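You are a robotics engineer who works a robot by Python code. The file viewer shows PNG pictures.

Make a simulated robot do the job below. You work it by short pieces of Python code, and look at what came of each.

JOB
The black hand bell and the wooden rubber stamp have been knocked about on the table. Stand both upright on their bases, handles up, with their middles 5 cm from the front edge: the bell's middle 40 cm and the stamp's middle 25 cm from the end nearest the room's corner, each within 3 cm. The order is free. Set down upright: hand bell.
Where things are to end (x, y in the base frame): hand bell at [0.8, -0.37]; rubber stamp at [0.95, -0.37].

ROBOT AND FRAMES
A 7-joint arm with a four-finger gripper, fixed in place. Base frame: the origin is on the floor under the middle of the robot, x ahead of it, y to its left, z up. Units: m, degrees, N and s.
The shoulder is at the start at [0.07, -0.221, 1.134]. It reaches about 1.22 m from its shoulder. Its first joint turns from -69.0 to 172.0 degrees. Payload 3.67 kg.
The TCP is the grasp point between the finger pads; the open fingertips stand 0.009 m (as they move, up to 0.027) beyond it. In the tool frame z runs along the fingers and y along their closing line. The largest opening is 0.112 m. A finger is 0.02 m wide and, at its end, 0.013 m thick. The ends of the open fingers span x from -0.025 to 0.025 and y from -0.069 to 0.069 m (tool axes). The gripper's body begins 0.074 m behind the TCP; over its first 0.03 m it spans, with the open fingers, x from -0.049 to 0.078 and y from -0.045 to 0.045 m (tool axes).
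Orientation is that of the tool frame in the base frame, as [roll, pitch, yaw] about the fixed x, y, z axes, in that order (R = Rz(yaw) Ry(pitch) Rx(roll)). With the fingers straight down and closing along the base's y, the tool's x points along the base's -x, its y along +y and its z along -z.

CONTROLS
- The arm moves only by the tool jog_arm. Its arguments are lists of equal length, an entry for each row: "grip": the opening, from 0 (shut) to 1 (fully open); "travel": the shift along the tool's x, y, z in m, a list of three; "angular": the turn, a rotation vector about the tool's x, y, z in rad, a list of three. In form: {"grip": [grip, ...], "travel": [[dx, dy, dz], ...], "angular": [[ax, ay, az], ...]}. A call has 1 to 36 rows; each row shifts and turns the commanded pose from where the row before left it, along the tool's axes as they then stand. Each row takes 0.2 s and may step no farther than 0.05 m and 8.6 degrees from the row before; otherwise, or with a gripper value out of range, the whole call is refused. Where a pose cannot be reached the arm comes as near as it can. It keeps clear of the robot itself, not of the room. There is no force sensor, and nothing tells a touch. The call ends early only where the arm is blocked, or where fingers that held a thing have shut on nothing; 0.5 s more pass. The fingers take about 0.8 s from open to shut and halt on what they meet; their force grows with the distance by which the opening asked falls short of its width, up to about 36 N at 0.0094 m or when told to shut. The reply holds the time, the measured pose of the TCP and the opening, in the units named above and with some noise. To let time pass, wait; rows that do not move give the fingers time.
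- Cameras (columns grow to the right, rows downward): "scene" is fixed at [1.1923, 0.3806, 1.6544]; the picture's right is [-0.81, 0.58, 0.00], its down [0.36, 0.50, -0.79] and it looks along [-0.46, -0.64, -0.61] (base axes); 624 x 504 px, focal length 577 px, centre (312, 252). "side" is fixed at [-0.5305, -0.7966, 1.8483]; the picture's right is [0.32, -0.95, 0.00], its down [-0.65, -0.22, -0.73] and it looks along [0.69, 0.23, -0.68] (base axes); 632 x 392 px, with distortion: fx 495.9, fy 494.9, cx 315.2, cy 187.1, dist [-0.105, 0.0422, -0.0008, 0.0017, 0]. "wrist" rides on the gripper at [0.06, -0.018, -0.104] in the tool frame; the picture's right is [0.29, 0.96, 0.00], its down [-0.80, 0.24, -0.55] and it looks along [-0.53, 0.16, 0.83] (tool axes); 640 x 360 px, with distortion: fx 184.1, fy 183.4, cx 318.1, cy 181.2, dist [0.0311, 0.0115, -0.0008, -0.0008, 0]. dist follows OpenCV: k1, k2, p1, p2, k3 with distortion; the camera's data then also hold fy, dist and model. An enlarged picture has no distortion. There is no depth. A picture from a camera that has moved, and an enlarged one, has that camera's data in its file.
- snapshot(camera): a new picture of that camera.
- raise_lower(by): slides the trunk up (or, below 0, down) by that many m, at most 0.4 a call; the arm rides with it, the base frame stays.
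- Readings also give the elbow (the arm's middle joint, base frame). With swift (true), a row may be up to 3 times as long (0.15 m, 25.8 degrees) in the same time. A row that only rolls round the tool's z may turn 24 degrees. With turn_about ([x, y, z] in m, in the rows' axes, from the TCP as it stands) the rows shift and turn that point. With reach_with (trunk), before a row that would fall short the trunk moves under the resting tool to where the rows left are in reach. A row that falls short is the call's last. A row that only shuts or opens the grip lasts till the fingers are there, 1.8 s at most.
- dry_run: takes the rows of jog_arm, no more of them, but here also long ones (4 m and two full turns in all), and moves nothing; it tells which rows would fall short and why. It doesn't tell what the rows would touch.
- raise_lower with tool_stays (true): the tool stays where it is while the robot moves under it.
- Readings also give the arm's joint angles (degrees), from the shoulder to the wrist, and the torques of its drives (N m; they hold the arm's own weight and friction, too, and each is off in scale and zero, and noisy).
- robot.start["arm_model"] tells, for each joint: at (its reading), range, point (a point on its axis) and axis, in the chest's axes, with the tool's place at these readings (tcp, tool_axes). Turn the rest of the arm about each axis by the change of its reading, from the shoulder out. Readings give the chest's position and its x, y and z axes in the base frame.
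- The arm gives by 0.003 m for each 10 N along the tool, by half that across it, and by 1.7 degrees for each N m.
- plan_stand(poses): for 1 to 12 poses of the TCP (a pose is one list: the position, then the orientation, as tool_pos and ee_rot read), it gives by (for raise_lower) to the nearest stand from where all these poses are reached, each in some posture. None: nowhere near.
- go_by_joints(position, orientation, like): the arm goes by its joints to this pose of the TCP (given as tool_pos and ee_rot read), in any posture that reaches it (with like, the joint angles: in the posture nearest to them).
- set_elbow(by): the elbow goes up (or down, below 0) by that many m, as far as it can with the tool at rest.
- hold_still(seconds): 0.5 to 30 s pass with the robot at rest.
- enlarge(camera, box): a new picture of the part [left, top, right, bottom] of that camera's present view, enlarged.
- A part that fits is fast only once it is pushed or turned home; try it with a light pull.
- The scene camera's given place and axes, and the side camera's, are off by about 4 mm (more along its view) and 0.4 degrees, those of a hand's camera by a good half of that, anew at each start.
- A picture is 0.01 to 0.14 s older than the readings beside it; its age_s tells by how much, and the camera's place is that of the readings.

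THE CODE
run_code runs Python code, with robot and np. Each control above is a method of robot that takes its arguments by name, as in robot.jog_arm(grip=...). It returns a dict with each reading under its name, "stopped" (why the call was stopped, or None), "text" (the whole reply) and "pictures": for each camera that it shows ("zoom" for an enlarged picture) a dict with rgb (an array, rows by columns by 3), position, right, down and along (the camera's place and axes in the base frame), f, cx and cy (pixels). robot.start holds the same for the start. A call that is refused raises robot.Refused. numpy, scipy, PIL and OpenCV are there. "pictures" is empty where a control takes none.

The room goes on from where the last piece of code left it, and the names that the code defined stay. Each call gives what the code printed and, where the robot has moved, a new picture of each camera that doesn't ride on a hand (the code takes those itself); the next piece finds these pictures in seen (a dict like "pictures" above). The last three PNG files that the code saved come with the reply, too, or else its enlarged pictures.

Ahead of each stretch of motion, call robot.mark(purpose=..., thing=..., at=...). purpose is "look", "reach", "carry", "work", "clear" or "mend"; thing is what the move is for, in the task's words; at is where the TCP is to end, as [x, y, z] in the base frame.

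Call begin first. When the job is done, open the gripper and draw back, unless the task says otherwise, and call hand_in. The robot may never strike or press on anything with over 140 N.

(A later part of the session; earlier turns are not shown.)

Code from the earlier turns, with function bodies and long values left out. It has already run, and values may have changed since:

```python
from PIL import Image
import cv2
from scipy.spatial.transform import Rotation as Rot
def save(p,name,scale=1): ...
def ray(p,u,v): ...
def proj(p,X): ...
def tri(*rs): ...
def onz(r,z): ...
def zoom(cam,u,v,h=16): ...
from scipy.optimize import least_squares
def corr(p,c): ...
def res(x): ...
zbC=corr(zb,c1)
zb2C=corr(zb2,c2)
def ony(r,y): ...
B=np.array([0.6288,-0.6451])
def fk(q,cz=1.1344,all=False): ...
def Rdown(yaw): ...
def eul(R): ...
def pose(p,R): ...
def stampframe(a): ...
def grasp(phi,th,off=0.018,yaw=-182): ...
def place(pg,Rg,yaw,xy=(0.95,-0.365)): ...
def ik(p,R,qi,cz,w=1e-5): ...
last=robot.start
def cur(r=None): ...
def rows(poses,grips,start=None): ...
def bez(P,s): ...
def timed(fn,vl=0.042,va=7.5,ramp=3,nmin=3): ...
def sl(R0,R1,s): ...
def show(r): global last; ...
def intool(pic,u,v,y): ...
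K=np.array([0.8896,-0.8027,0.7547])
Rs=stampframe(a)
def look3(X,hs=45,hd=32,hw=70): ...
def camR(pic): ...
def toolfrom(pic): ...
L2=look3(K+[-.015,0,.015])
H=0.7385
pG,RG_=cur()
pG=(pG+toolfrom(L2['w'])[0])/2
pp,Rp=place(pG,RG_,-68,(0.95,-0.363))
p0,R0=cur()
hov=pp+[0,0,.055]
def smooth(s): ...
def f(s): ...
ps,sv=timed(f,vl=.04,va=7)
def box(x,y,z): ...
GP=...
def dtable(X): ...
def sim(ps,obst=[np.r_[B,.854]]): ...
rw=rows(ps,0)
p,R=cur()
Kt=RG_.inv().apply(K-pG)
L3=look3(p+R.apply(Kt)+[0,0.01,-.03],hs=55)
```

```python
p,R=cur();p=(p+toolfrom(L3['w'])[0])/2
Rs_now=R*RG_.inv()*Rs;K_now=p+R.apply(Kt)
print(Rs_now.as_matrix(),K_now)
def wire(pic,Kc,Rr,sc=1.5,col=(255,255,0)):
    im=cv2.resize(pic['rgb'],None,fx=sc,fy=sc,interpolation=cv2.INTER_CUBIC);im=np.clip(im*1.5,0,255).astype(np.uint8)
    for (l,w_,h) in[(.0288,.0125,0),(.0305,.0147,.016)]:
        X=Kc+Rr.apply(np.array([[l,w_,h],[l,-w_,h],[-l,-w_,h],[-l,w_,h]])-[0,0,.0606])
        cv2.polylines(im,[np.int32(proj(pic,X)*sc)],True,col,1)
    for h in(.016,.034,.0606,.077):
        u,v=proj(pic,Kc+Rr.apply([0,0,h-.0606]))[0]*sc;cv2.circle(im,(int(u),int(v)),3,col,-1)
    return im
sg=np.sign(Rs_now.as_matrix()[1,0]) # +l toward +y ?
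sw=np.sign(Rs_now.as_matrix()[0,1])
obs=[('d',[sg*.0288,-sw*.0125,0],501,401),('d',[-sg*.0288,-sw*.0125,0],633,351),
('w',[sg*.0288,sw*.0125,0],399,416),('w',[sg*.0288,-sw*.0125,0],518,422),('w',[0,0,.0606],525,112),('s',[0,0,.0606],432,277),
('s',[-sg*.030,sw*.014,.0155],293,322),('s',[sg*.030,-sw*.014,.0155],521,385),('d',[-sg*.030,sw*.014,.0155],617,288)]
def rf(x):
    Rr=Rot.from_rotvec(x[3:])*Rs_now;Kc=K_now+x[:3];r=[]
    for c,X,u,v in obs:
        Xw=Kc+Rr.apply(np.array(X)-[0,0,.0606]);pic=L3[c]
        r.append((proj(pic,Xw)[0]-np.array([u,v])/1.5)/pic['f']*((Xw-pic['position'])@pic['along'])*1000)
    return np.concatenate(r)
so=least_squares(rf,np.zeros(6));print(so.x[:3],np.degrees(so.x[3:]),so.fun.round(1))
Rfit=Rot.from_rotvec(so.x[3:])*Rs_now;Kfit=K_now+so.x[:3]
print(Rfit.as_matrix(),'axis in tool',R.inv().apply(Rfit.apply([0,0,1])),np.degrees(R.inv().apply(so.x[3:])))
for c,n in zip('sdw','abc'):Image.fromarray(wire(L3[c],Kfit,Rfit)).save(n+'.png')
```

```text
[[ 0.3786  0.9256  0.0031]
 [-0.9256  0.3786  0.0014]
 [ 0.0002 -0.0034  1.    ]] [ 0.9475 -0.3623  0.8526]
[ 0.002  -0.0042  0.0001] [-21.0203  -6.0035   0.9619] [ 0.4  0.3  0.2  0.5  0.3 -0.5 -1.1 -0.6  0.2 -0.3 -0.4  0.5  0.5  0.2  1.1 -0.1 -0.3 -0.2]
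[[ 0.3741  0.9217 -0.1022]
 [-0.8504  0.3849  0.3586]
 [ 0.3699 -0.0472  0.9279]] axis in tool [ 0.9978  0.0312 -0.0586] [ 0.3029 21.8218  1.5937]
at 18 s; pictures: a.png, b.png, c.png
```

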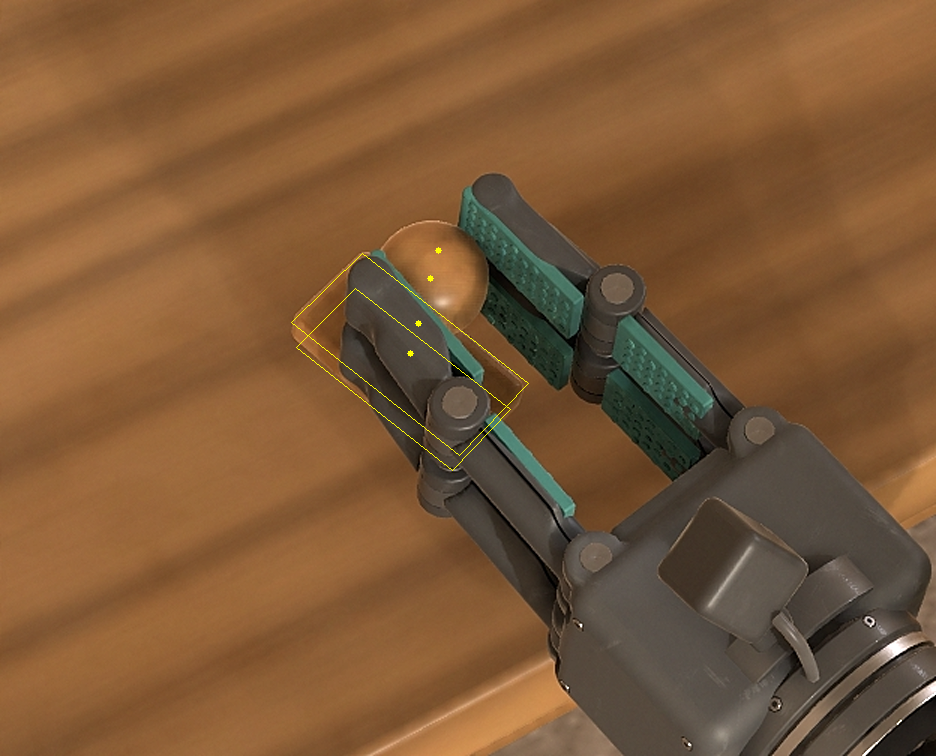

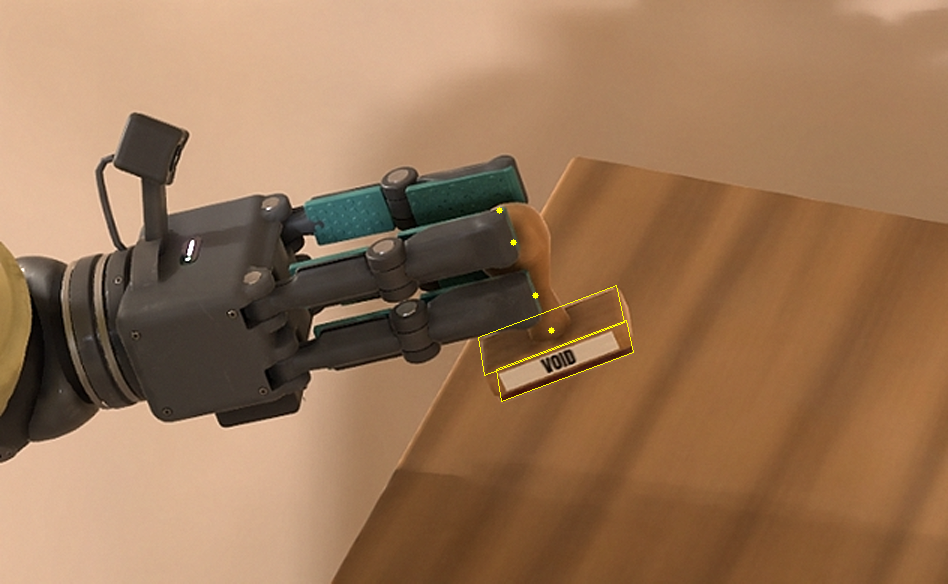

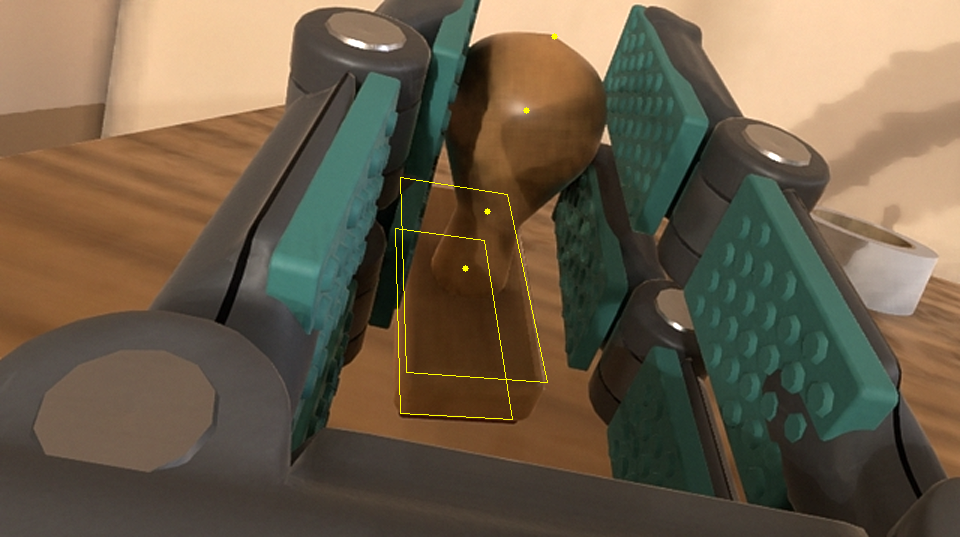

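```python
af=Rfit.apply([0,0,1]);ax=np.cross(af,[0,0,1]);dR=Rot.from_rotvec(ax/np.linalg.norm(ax)*np.arccos(af[2]))
Kt2=R.inv().apply(Kfit-p);Rrel=R.inv()*Rfit;print(Kt2)
Rp=dR*R;Kgoal=np.array([.95,-.369,H+.0606]);pp=Kgoal-Rp.apply(Kt2)
p0,R0=p,R
def f(s):
    Rr=sl(R0,Rp,min(1,s*1.2));Kc=bez([Kfit,Kgoal+[0,0,.03],Kgoal+[0,0,.007]],s);return Kc-Rr.apply(Kt2),Rr
ps,sv=timed(f,vl=.014,va=5.5,ramp=2);sim(ps)
robot.mark(purpose='carry',thing='rubber stamp',at=[float(v) for v in pp])
show(robot.jog_arm(**rows(ps,0,(p0,R0))));print(ps[-1][0],eul(Rp))
p,R=cur()
L4=look3(p+R.apply(Kt2)+[0,0.01,-.03],hs=45,hd=24)
```

```text
[-0.0002 -0.0005  0.0214]
[ 0.9447 -0.3469  0.8437] [115.  -2.   7.  74.  69. 101. 136.] 0.0 hand-table 0.042 arm-table 0.185 arm-obst [0.489]
[ 0.9447 -0.3472  0.8379] [116.  -1.   9.  74.  71. 100. 136.] 0.0 hand-table 0.043 arm-table 0.190 arm-obst [0.488]
[ 0.9447 -0.3475  0.8311] [117.   0.  11.  75.  72.  98. 135.] 0.0 hand-table 0.044 arm-table 0.197 arm-obst [0.485]
[ 0.9448 -0.3478  0.8244] [117.   2.  13.  75.  74.  96. 134.] 0.0 hand-table 0.046 arm-table 0.202 arm-obst [0.482]
[ 0.9449 -0.3481  0.8178] [118.   3.  15.  75.  75.  94. 133.] 0.0 hand-table 0.049 arm-table 0.206 arm-obst [0.477]
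[ 0.9449 -0.3483  0.8106] [118.   4.  16.  75.  76.  93. 133.] 0.0 hand-table 0.043 arm-table 0.206 arm-obst [0.474]
[ 0.9449 -0.3483  0.8076] [117.   3.  16.  75.  76.  93. 133.] 0.0 hand-table 0.040 arm-table 0.205 arm-obst [0.473]
{'stopped': None, 'time': 19.5, 'tool_pos': [0.9486, -0.3491, 0.8079], 'ee_rot': [152.4, -86.6, -50.1], 'width': 0.0284, 'joint angles': [117.1, 3.6, 15.6, 74.3, 75.5, 93.2, 132.9], 'joint torques': [55.97, 0.35, 4.12, -13.35, -1.57, 1.26, -0.04], 'elbow': [0.5483, -0.2444, 1.1258], 'chest position': [-0.0002, -0.0012, 0.9248]}
[ 0.9449 -0.3483  0.8076] [152.0088 -86.1941 -49.4031]
at 20 s; pictures: scene, side, a.png, b.png, c.png
```

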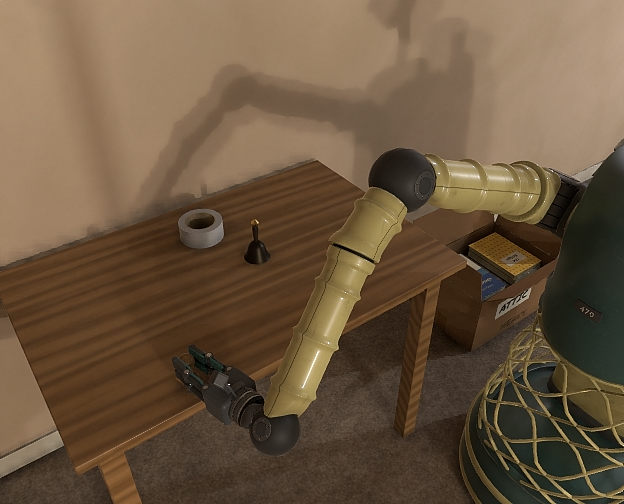

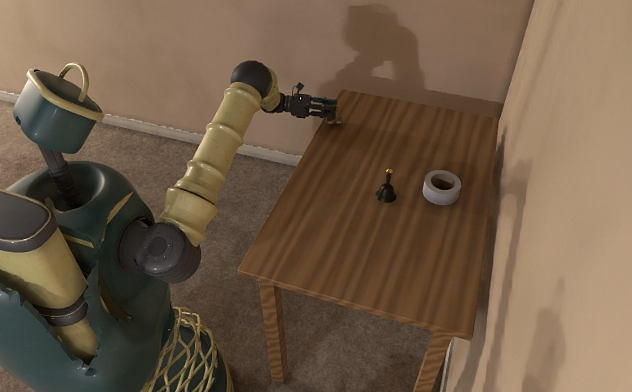

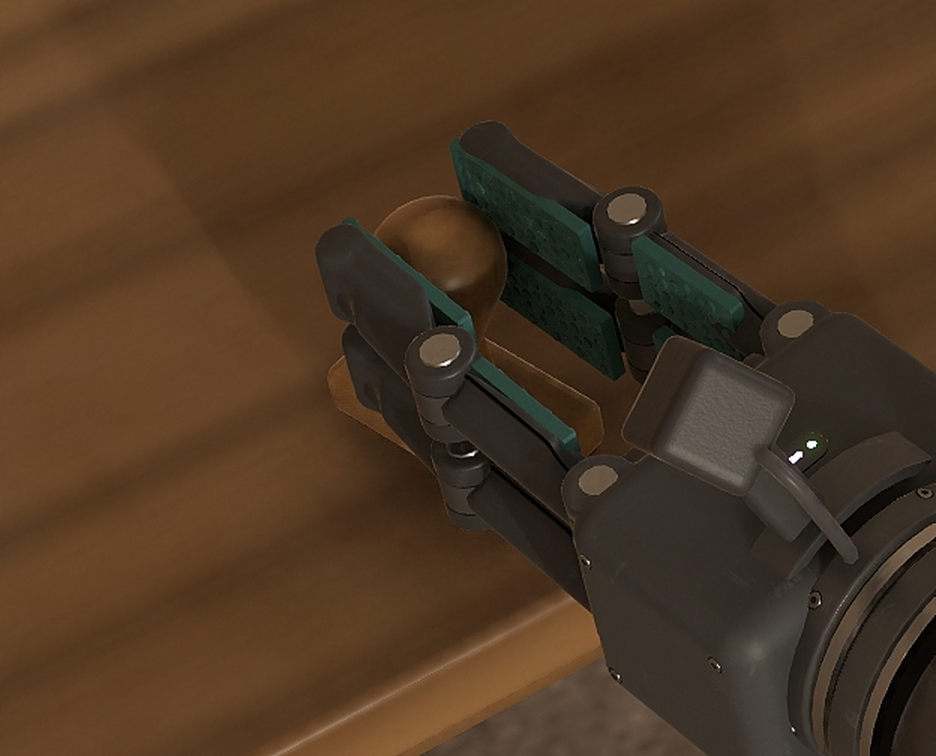

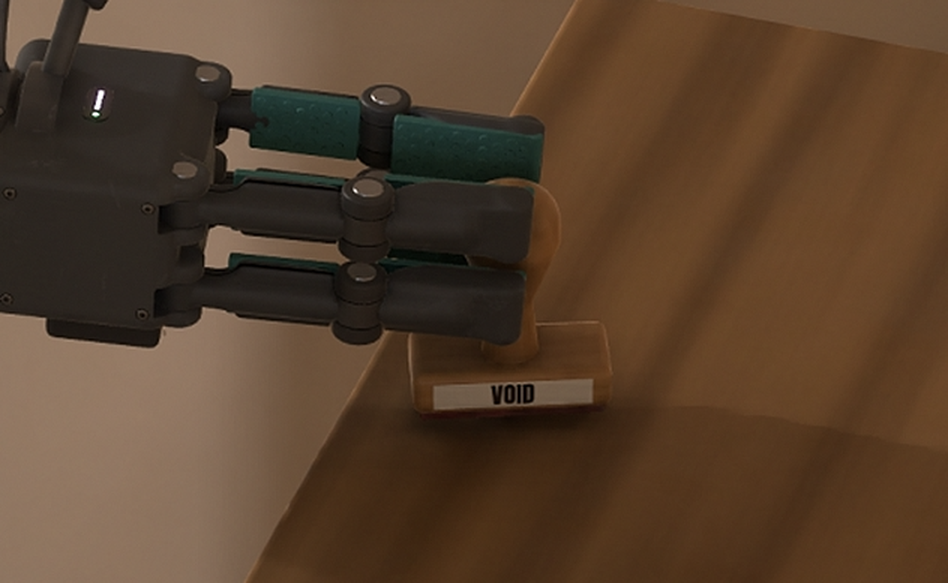

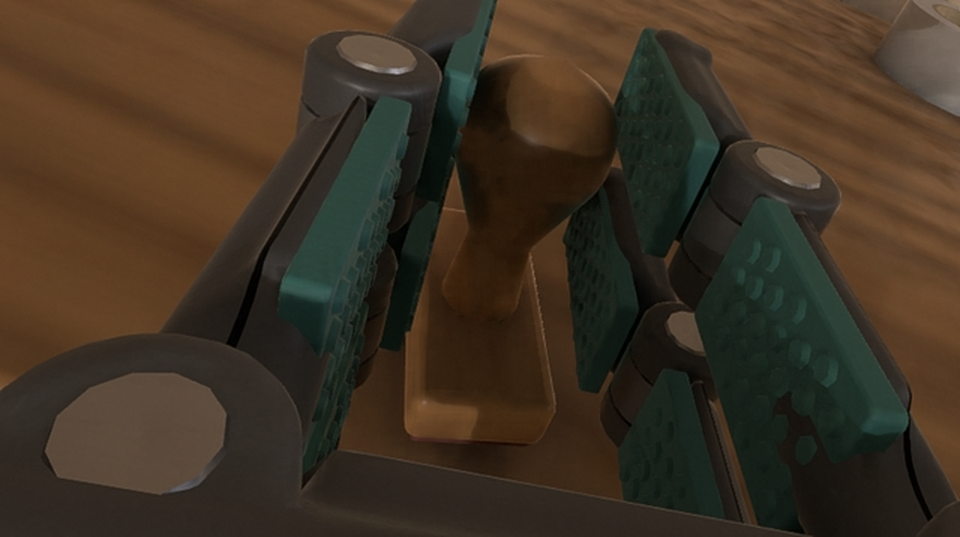

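```python
p,R=cur();p=(p+toolfrom(L4['w'])[0])/2
Rs_now=R*Rrel;K_now=p+R.apply(Kt2)
L3o=L3;L3=L4
obs=[('d',[sg*.0288,-sw*.0125,0],421,419),('d',[-sg*.0288,-sw*.0125,0],605,410),
('w',[sg*.0288,sw*.0125,0],410,439),('w',[sg*.0288,-sw*.0125,0],529,445),('w',[0,0,.0606],536,135),('s',[0,0,.0606],440,263),
('s',[-sg*.030,sw*.014,.0155],328,374),('s',[sg*.030,-sw*.014,.0155],601,407),('d',[-sg*.030,sw*.014,.0155],604,321)]
so=least_squares(rf,np.zeros(6));print(so.x[:3],np.degrees(so.x[3:]),so.fun.round(1))
Rfit=Rot.from_rotvec(so.x[3:])*Rs_now;Kfit=K_now+so.x[:3]
print('axis',Rfit.apply([0,0,1]),'base',Kfit-Rfit.apply([0,0,.0606]))
for c,n in zip('sdw','abc'):Image.fromarray(wire(L4[c],Kfit,Rfit)).save(n+'.png')
```

```text
[-0.0003 -0.0006 -0.0003] [-1.0727  0.6402 -1.5102] [-0.1 -0.2 -0.1  0.2  0.8 -1.1 -0.8 -0.9  0.4  0.2  0.1  0.9  0.5  0.4  0.1  0.1 -0.5  0.1]
axis [0.0067 0.0238 0.9997] base [ 0.952  -0.3712  0.7461]
at 20 s; pictures: a.png, b.png, c.png
```

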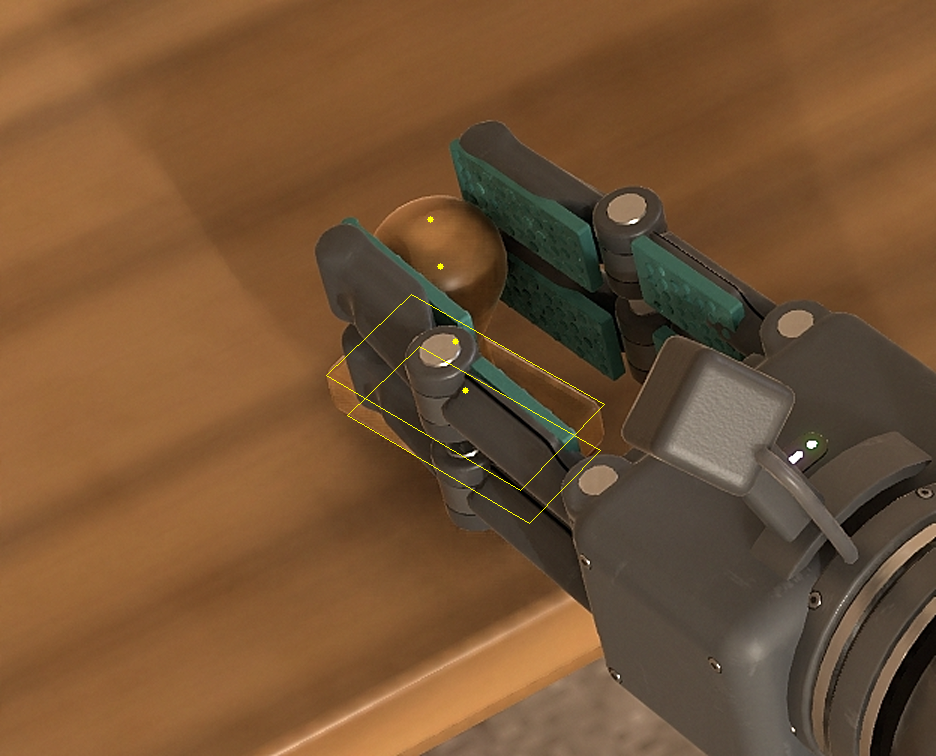

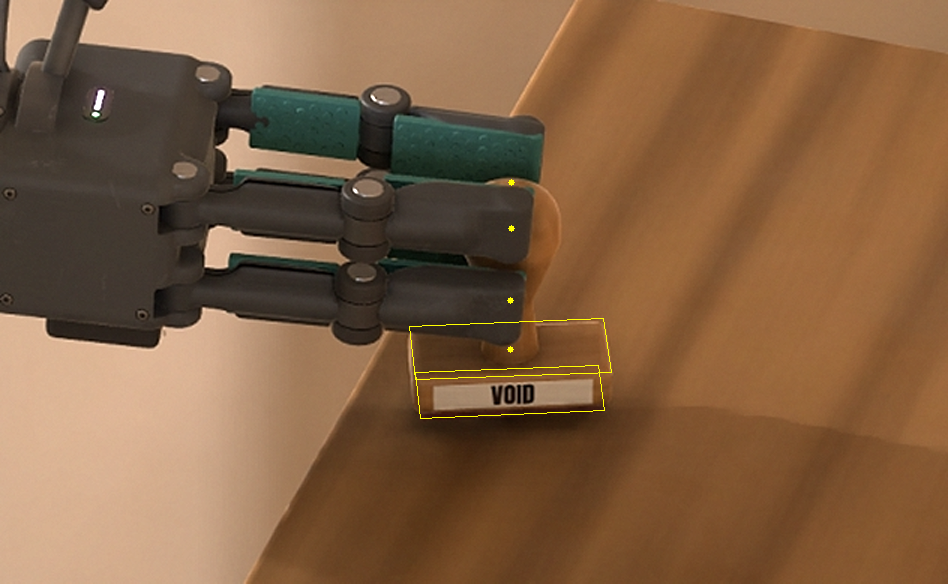

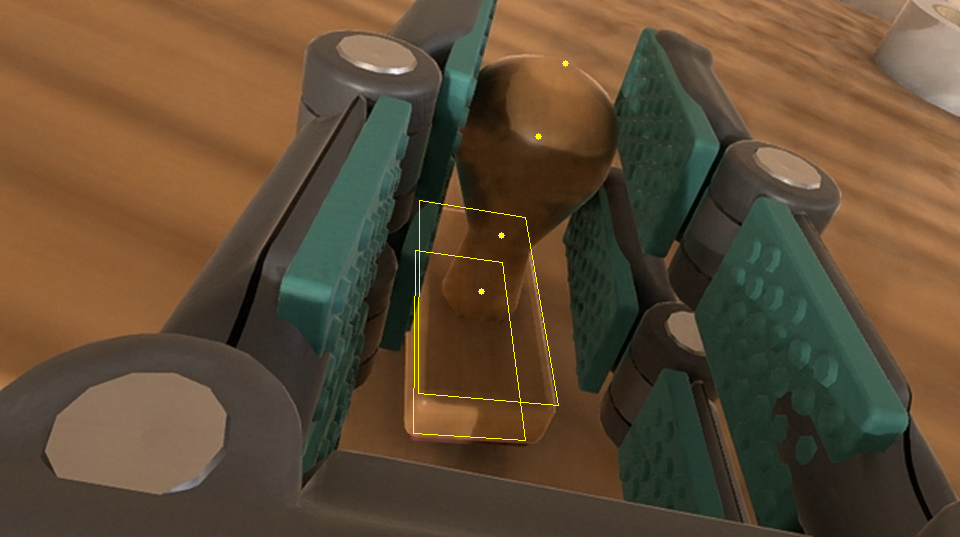

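```python
p0,R0=cur()
af=Rfit.apply([0,0,1]);ax=np.cross(af,[0,0,1])*0.8
ps=[]
for s in(.4,.75,1):
    Rr=Rot.from_rotvec(ax*s)*R0;ps.append((p0+R0.apply(Kt2)+[0,0,-.0085*s]-Rr.apply(Kt2),Rr))
show(robot.jog_arm(**rows(ps,0)))
p,R=cur()
L5=look3(K_now+[0,0.01,-.03],hs=45,hd=24)
```

```text
{'stopped': None, 'time': 20.4, 'tool_pos': [0.9484, -0.3497, 0.8027], 'ee_rot': [169.1, -85.7, -66.9], 'width': 0.0284, 'joint angles': [116.7, 4.0, 16.2, 73.9, 75.9, 92.7, 133.4], 'joint torques': [48.73, 0.57, 5.95, -10.97, -0.73, 0.12, -0.08], 'elbow': [0.546, -0.2477, 1.1234], 'chest position': [-0.0008, -0.0011, 0.925]}
at 20 s; pictures: scene, side, a.png, b.png, c.png
```

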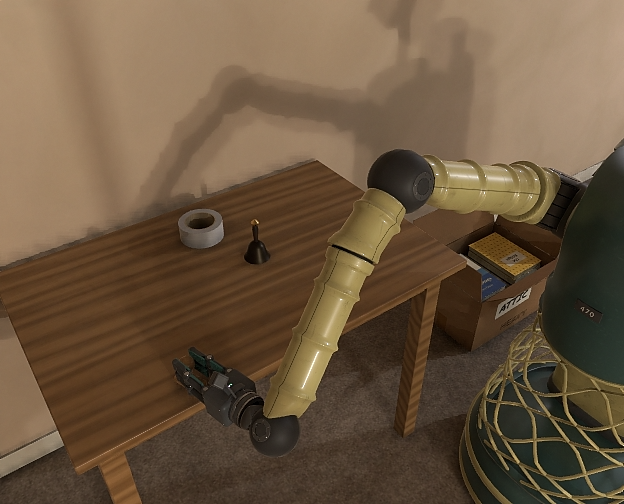

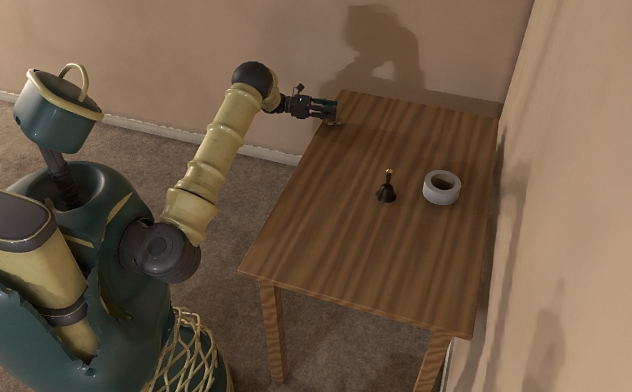

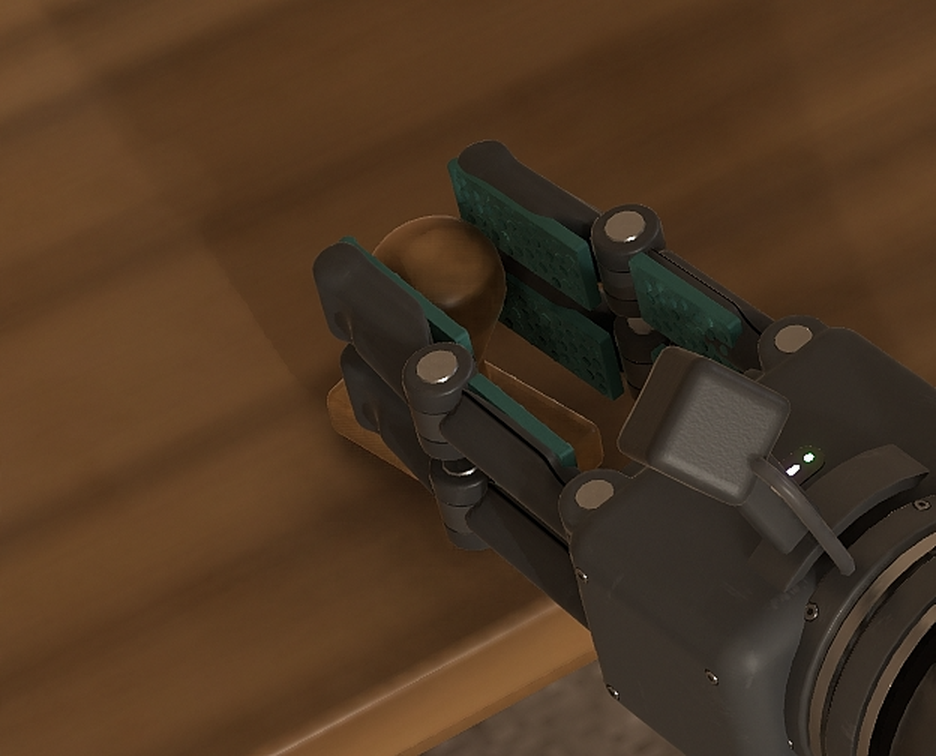

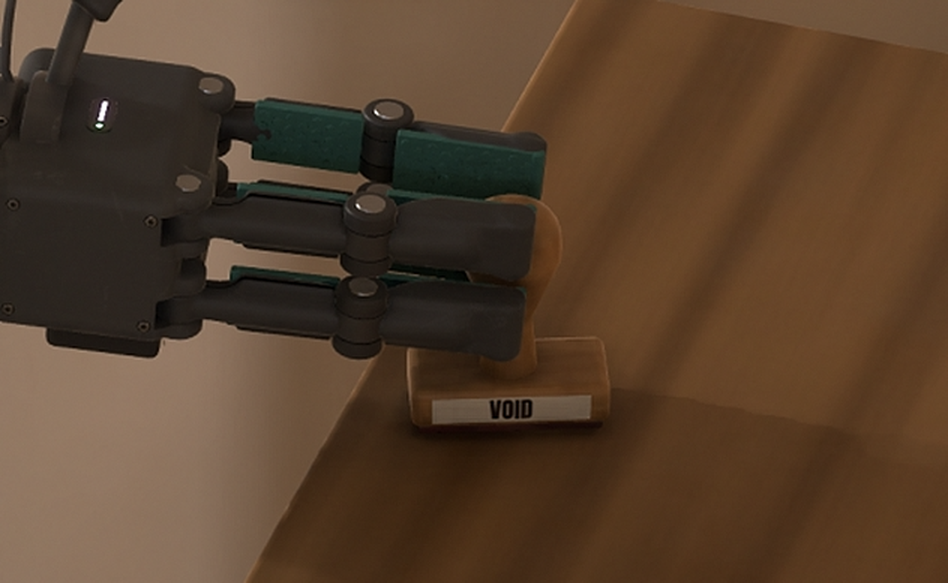

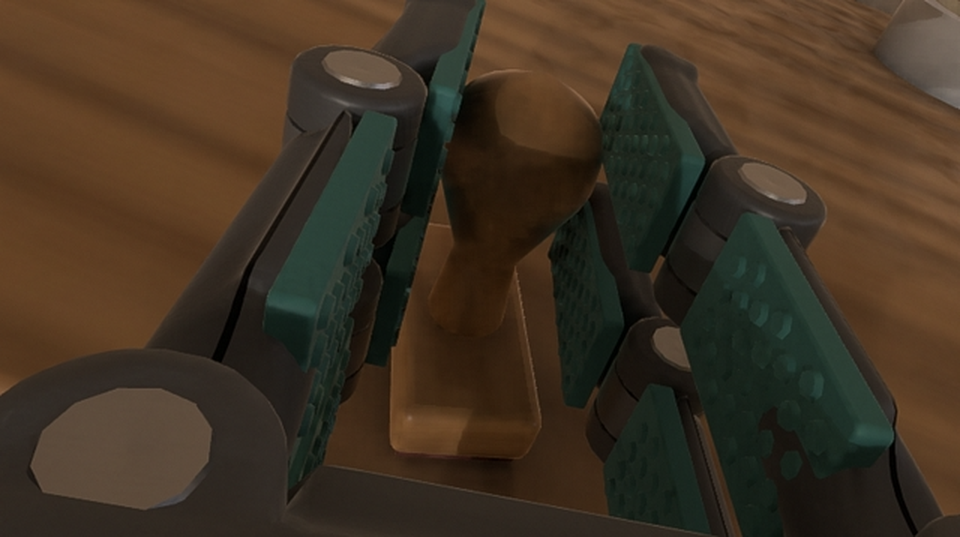

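```python
H=0.74
p0,R0=cur()
Rb=Rdown(-240);preb=np.r_[B,.915]
back=-R0.apply([0,0,1.]);back[2]=0
def f(s): return bez([p0,p0+back*.06+[0,0,.07],[.86,-.36,.99],preb+[.03,.03,.11],preb],s),sl(R0,Rb,smooth((s-.12)/.78))
ps,sv=timed(f,vl=.044,va=8)
sim(ps,[np.r_[B,.854],[.952,-.372,.8]])
Kst=np.array([.953,-.372,.801])
for p,R in ps[:7]:print(R.inv().apply(Kst-p))
print(robot.dry_run(**rows(ps,.55))['text'])
robot.mark(purpose='clear',thing='rubber stamp',at=[float(v) for v in ps[3][0]])
show(robot.jog_arm(**rows([(p0,R0),(p0,R0)]+ps[:4],[.28,.55]+[.55]*4)))
```

```text
[ 0.9468 -0.344   0.8104] [117.   4.  16.  74.  76.  93. 133.] 0.0 hand-table 0.042 arm-table 0.211 arm-obst [0.474, 0.251]
[ 0.9402 -0.3346  0.831 ] [119.   3.  17.  76.  77.  94. 133.] 0.0 hand-table 0.062 arm-table 0.228 arm-obst [0.485, 0.264]
[ 0.923  -0.3341  0.8641] [124.   5.  18.  80.  78.  94. 132.] 0.0 hand-table 0.094 arm-table 0.245 arm-obst [0.494, 0.279]
[ 0.9011 -0.3465  0.8926] [129.   9.  21.  85.  80.  90. 129.] 0.0 hand-table 0.119 arm-table 0.246 arm-obst [0.49, 0.294]
[ 0.8817 -0.3621  0.9119] [134.  14.  23.  89.  82.  87. 125.] 0.0 hand-table 0.135 arm-table 0.246 arm-obst [0.48, 0.309]
[ 0.8629 -0.3794  0.9271] [137.  19.  24.  92.  85.  85. 121.] 0.0 hand-table 0.148 arm-table 0.246 arm-obst [0.469, 0.326]
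[ 0.844  -0.3982  0.9398] [140.  24.  26.  94.  88.  83. 116.] 0.0 hand-table 0.160 arm-table 0.246 arm-obst [0.455, 0.345]
[ 0.8247 -0.4184  0.9506] [143.  29.  27.  95.  91.  82. 110.] 0.0 hand-table 0.170 arm-table 0.246 arm-obst [0.44, 0.365]
[ 0.8047 -0.4402  0.9596] [146.  34.  28.  95.  95.  81. 105.] 0.0 hand-table 0.179 arm-table 0.246 arm-obst [0.424, 0.387]
[ 0.7836 -0.4638  0.967 ] [148.  40.  29.  95.  99.  81.  98.] 0.0 hand-table 0.187 arm-table 0.246 arm-obst [0.408, 0.411]
[ 0.7612 -0.4894  0.9725] [150.  45.  30.  95. 104.  83.  92.] 0.0 hand-table 0.195 arm-table 0.246 arm-obst [0.391, 0.436]
[ 0.7368 -0.5179  0.9757] [152.  50.  30.  94. 108.  85.  86.] 0.0 hand-table 0.200 arm-table 0.246 arm-obst [0.373, 0.462]
[ 0.7101 -0.5496  0.9753] [154.  56.  30.  93. 111.  88.  81.] 0.0 hand-table 0.203 arm-table 0.245 arm-obst [0.356, 0.49]
[ 0.6835 -0.5813  0.9698] [156.  60.  29.  92. 113.  91.  76.] 0.0 hand-table 0.201 arm-table 0.244 arm-obst [0.339, 0.516]
[ 0.6579 -0.6117  0.9571] [159.  65.  28.  92. 113.  94.  73.] 0.0 hand-table 0.190 arm-table 0.243 arm-obst [0.321, 0.536]
[ 0.6392 -0.6337  0.9379] [161.  69.  26.  93. 110.  95.  72.] 0.0 hand-table 0.171 arm-table 0.241 arm-obst [0.302, 0.544]
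[ 0.6308 -0.643   0.9213] [163.  71.  25.  94. 109.  95.  72.] 0.0 hand-table 0.154 arm-table 0.240 arm-obst [0.287, 0.542]
[ 0.6288 -0.6451  0.915 ] [163.  72.  25.  95. 108.  95.  72.] 0.0 hand-table 0.148 arm-table 0.240 arm-obst [0.281, 0.541]
[-0.0073 -0.0003  0.0293]
[-0.027  -0.0051  0.0413]
[-0.0574 -0.0222  0.0502]
[-0.0787 -0.0475  0.0574]
[-0.09   -0.0715  0.0653]
[-0.0966 -0.0956  0.0748]
[-0.1    -0.1205  0.0856]
every row is in reach
{'stopped': None, 'time': 22.6, 'tool_pos': [0.8998, -0.3477, 0.8867], 'ee_rot': [170.7, -76.2, -66.8], 'width': 0.0621, 'joint angles': [129.2, 8.7, 20.0, 85.7, 80.0, 89.8, 129.4], 'joint torques': [49.11, -1.62, 6.57, -12.99, -1.34, 1.18, -0.18], 'elbow': [0.4912, -0.2871, 1.223], 'chest position': [-0.0008, -0.0002, 0.9253]}
at 23 s; pictures: scene, side
```

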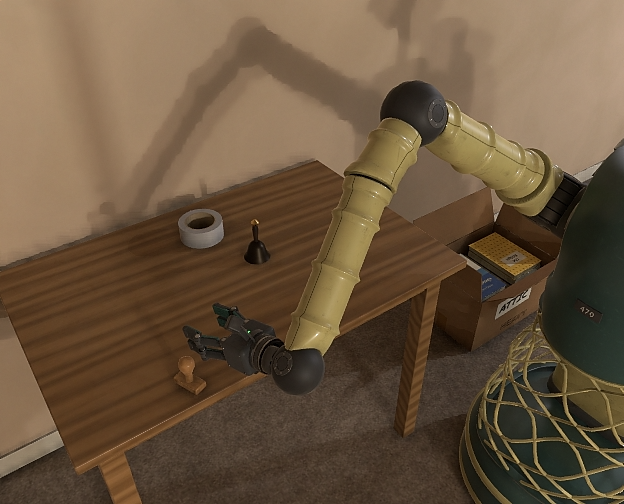

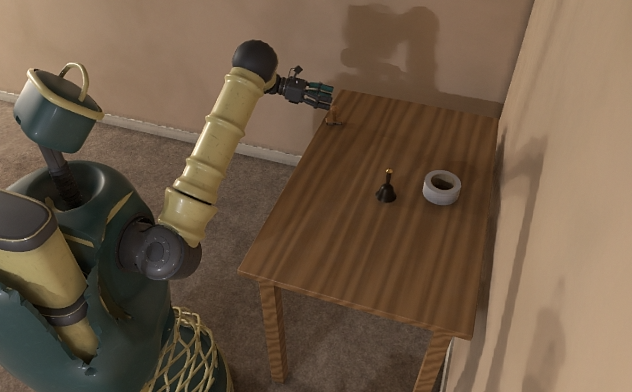

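```python
ww=robot.snapshot(camera='wrist')['pictures']['wrist'];print(proj(ww,np.r_[B,.82]))
p0,R0=cur()
def f(s): return bez([p0,[.82,-.42,.96],preb+[.03,.03,.08],preb],s),sl(R0,Rb,float(bez([[0],[.45],[1],[1]],s)[0]))
ps,sv=timed(f,vl=.044,va=8,ramp=2.5)
rw=rows(ps,np.interp(sv,[0,1],[.55,.42]));d=robot.dry_run(**rw);print(len(ps),d['text'])
robot.mark(purpose='reach',thing='hand bell',at=[float(B[0]),float(B[1]),.835])
if 'every row' in d['text']:
    show(robot.jog_arm(**rw))
    L6=look3(np.r_[B,.845],hs=50,hd=36,hw=75)
```

```text
[[472.856  163.8854]]
14 every row is in reach
{'stopped': None, 'time': 26.6, 'tool_pos': [0.6295, -0.6422, 0.916], 'ee_rot': [-179.9, 0.0, -59.8], 'width': 0.0488, 'joint angles': [161.4, 72.0, 26.9, 94.7, 107.7, 95.6, 72.4], 'joint torques': [24.73, -36.53, 19.54, -4.98, -0.2, -0.14, -0.11], 'elbow': [0.1579, -0.7127, 1.0781], 'chest position': [0.0004, -0.0007, 0.9249]}
at 27 s; pictures: scene, side, a.png, b.png, c.png
```

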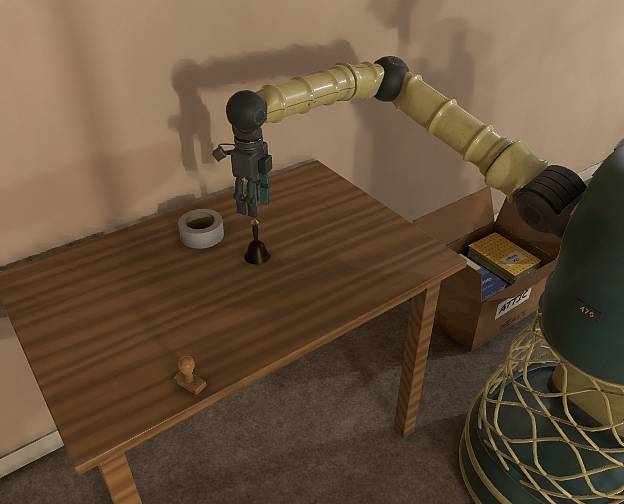

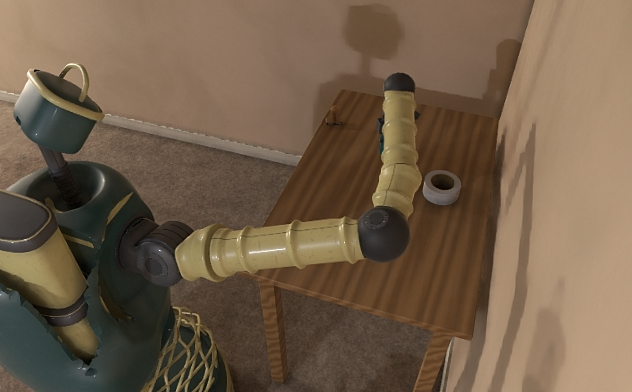

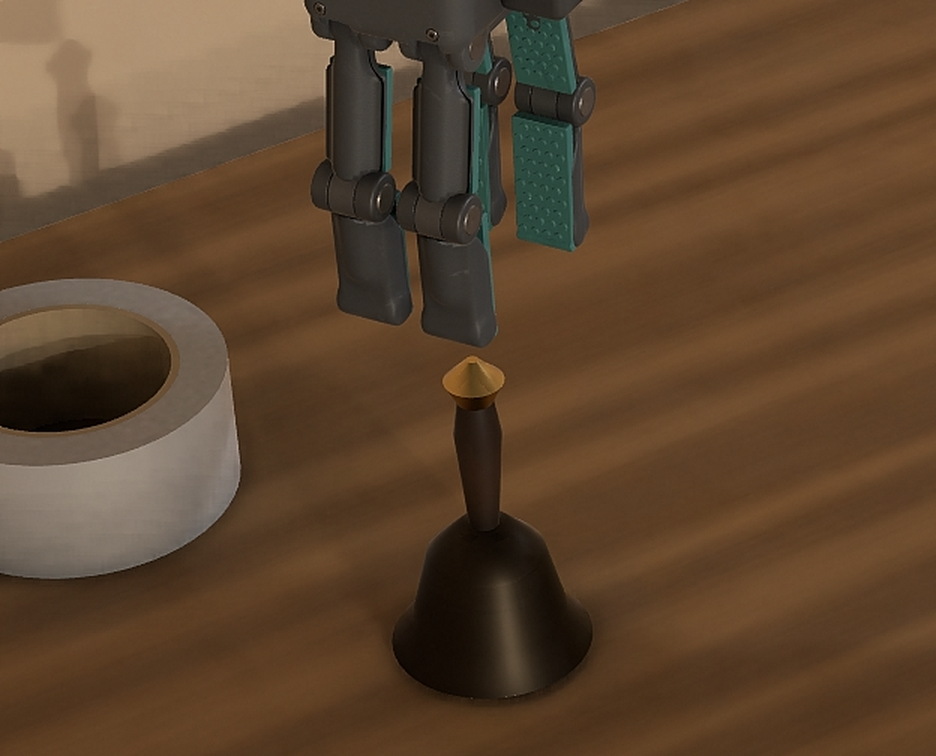

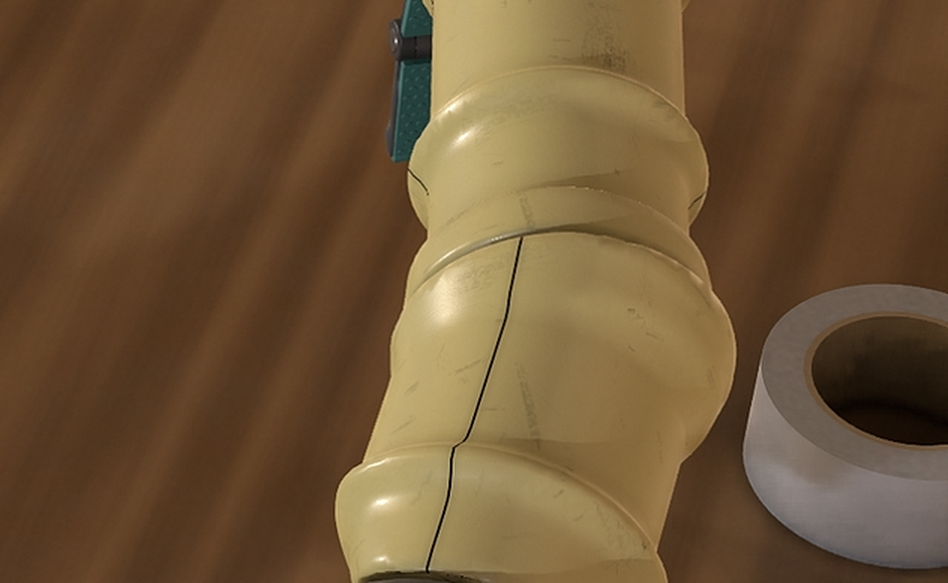

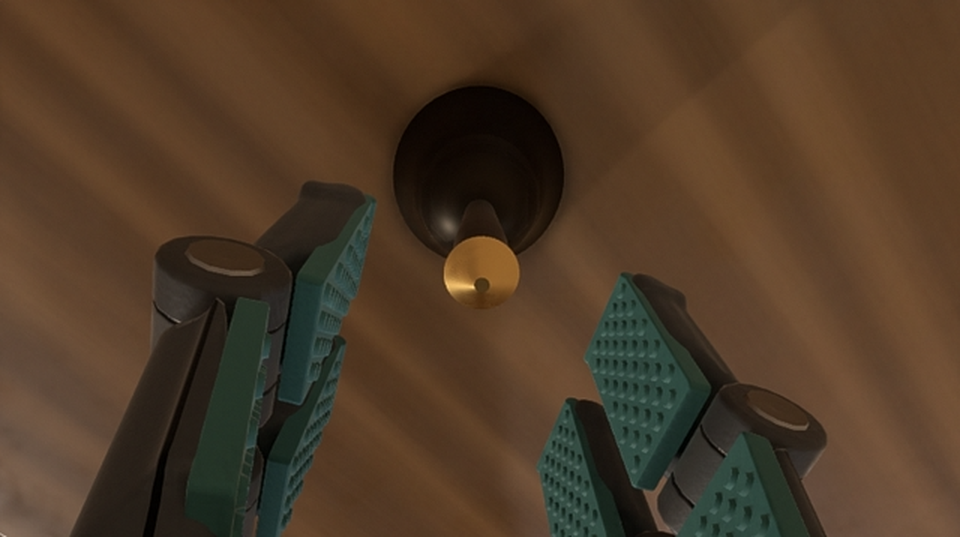

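```python
pw,Rw=toolfrom(L6['w']);p,R=cur();print(pw,p,fk(np.array(last['joint angles']),.9249)[0])
cap=onz(ray(L6['w'],481.5/1.5,272/1.5),.8465);print(cap,tri(ray(L6['w'],481.5/1.5,272/1.5),ray(zbC,421/1.5,105/1.5),ray(zb2C,518.5/1.5,97/1.5)))
ct=Rw.inv().apply(cap-pw);ct2=R.inv().apply(np.r_[B,.8465]-(p+pw)/2);print(ct,ct2)
c=(ct+ct2)/2
p0,R0=p,R;tgt=p0+R0.apply(c)+[0,0,-.0125]
ps,sv=timed(lambda s:(bez([p0,np.r_[tgt[:2],.88],tgt],s),sl(R0,Rb,s)),vl=.022,ramp=2.5)
show(robot.jog_arm(**rows(ps,np.interp(sv,[0,1],[.42,.36]))));print(tgt)
L7=look3(np.r_[B,.83],hs=50,hd=36,hw=75)
```

```text
[ 0.6291 -0.6427  0.9167] [ 0.6295 -0.6422  0.916 ] [ 0.6306 -0.6414  0.9192]
[ 0.6282 -0.6447  0.8465] (array([ 0.6284, -0.6449,  0.846 ]), [0.0005, 0.0005, 0.0001])
[0.0014 0.0017 0.0702] [0.002  0.0019 0.0699]
{'stopped': None, 'time': 29.0, 'tool_pos': [0.6294, -0.6471, 0.8324], 'ee_rot': [-179.9, 0.3, -60.3], 'width': 0.0418, 'joint angles': [155.3, 77.0, 28.7, 97.5, 102.3, 91.9, 73.9], 'joint torques': [24.68, -35.97, 19.99, -2.65, -0.25, 0.0, -0.14], 'elbow': [0.1551, -0.722, 1.032], 'chest position': [-0.0005, -0.0022, 0.9256]}
[ 0.6289 -0.6445  0.8334]
at 29 s; pictures: scene, side, a.png, b.png, c.png
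```

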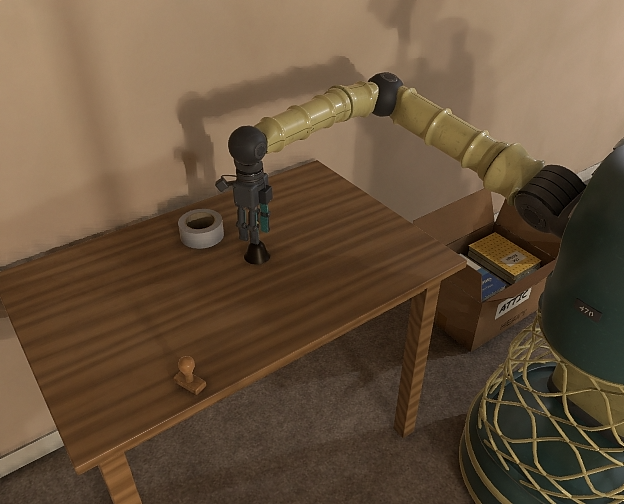

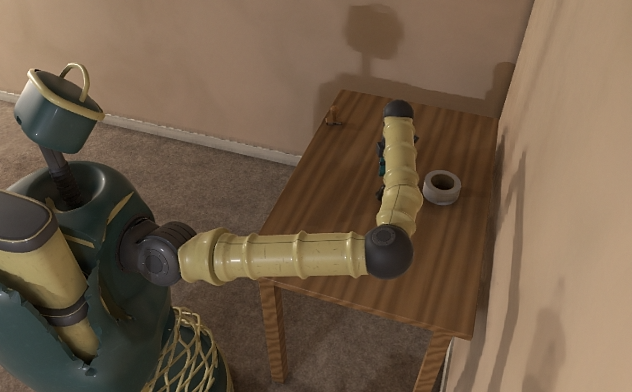

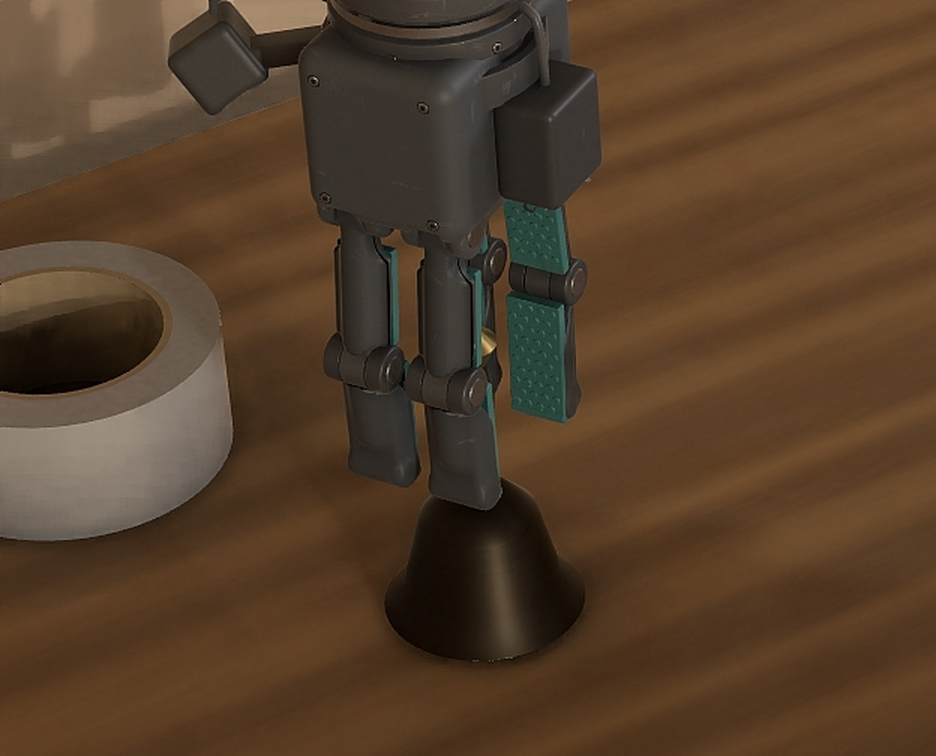

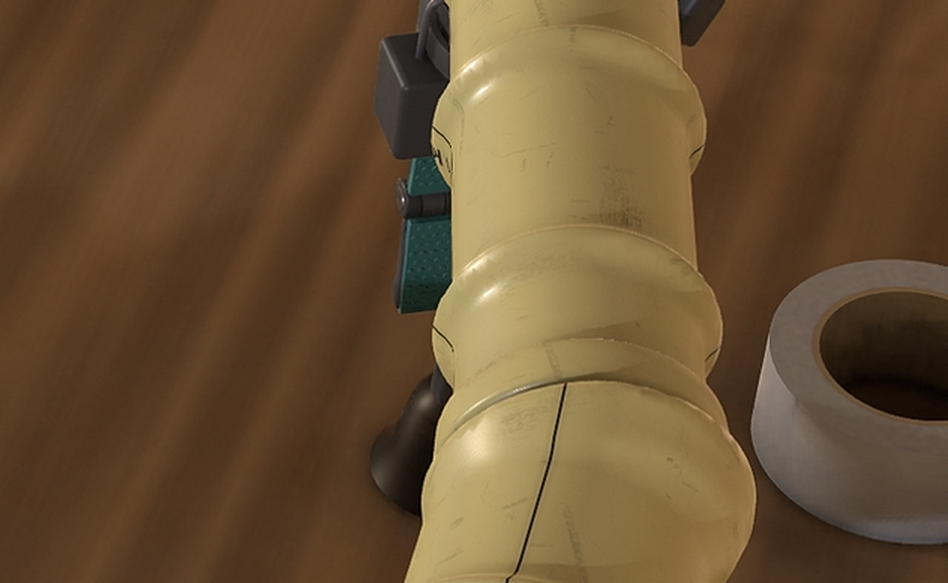

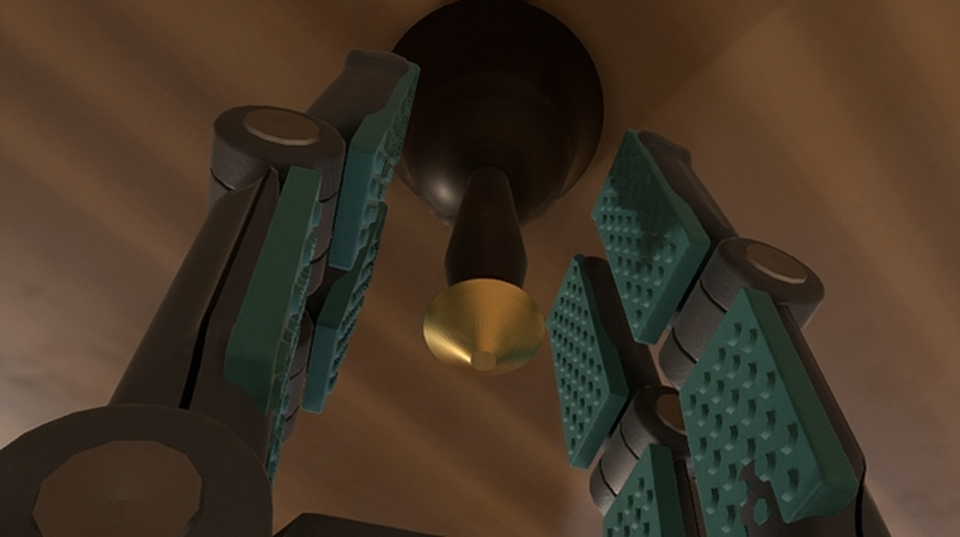

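```python
pw,Rw=toolfrom(L7['w']);p,R=cur();print(pw,p)
cap=onz(ray(L7['w'],484/1.5,327/1.5),.8462);ct=Rw.inv().apply(cap-pw);ct2=R.inv().apply(np.r_[.6285,-.645,.8462]-(p+pw)/2);print(cap,ct,ct2)
c=np.clip((ct+ct2)/2,-.003,.003);c[2]=0
show(robot.jog_arm(grip=[.29,.22,0],travel=[list(c*.7),list(c*.3),[0,0,0]],angular=[[0,0,0]]*3))
L8=look3(np.r_[B,.83],hs=50,hd=36,hw=75)
```

```text
[ 0.628  -0.6494  0.8351] [ 0.6294 -0.6471  0.8324]
[ 0.6266 -0.6447  0.8462] [-0.0048 -0.0012 -0.0111] [-0.003  -0.0015 -0.0124]
{'stopped': None, 'time': 30.7, 'tool_pos': [0.6293, -0.6415, 0.8352], 'ee_rot': [-180.0, 0.3, -60.3], 'width': 0.015, 'joint angles': [155.3, 76.8, 28.8, 97.9, 102.6, 91.8, 74.4], 'joint torques': [24.32, -36.0, 20.95, -3.66, -0.16, -0.05, -0.15], 'elbow': [0.1562, -0.7233, 1.034], 'chest position': [-0.0008, -0.0008, 0.9248]}
at 31 s; pictures: scene, side, a.png, b.png, c.png
```

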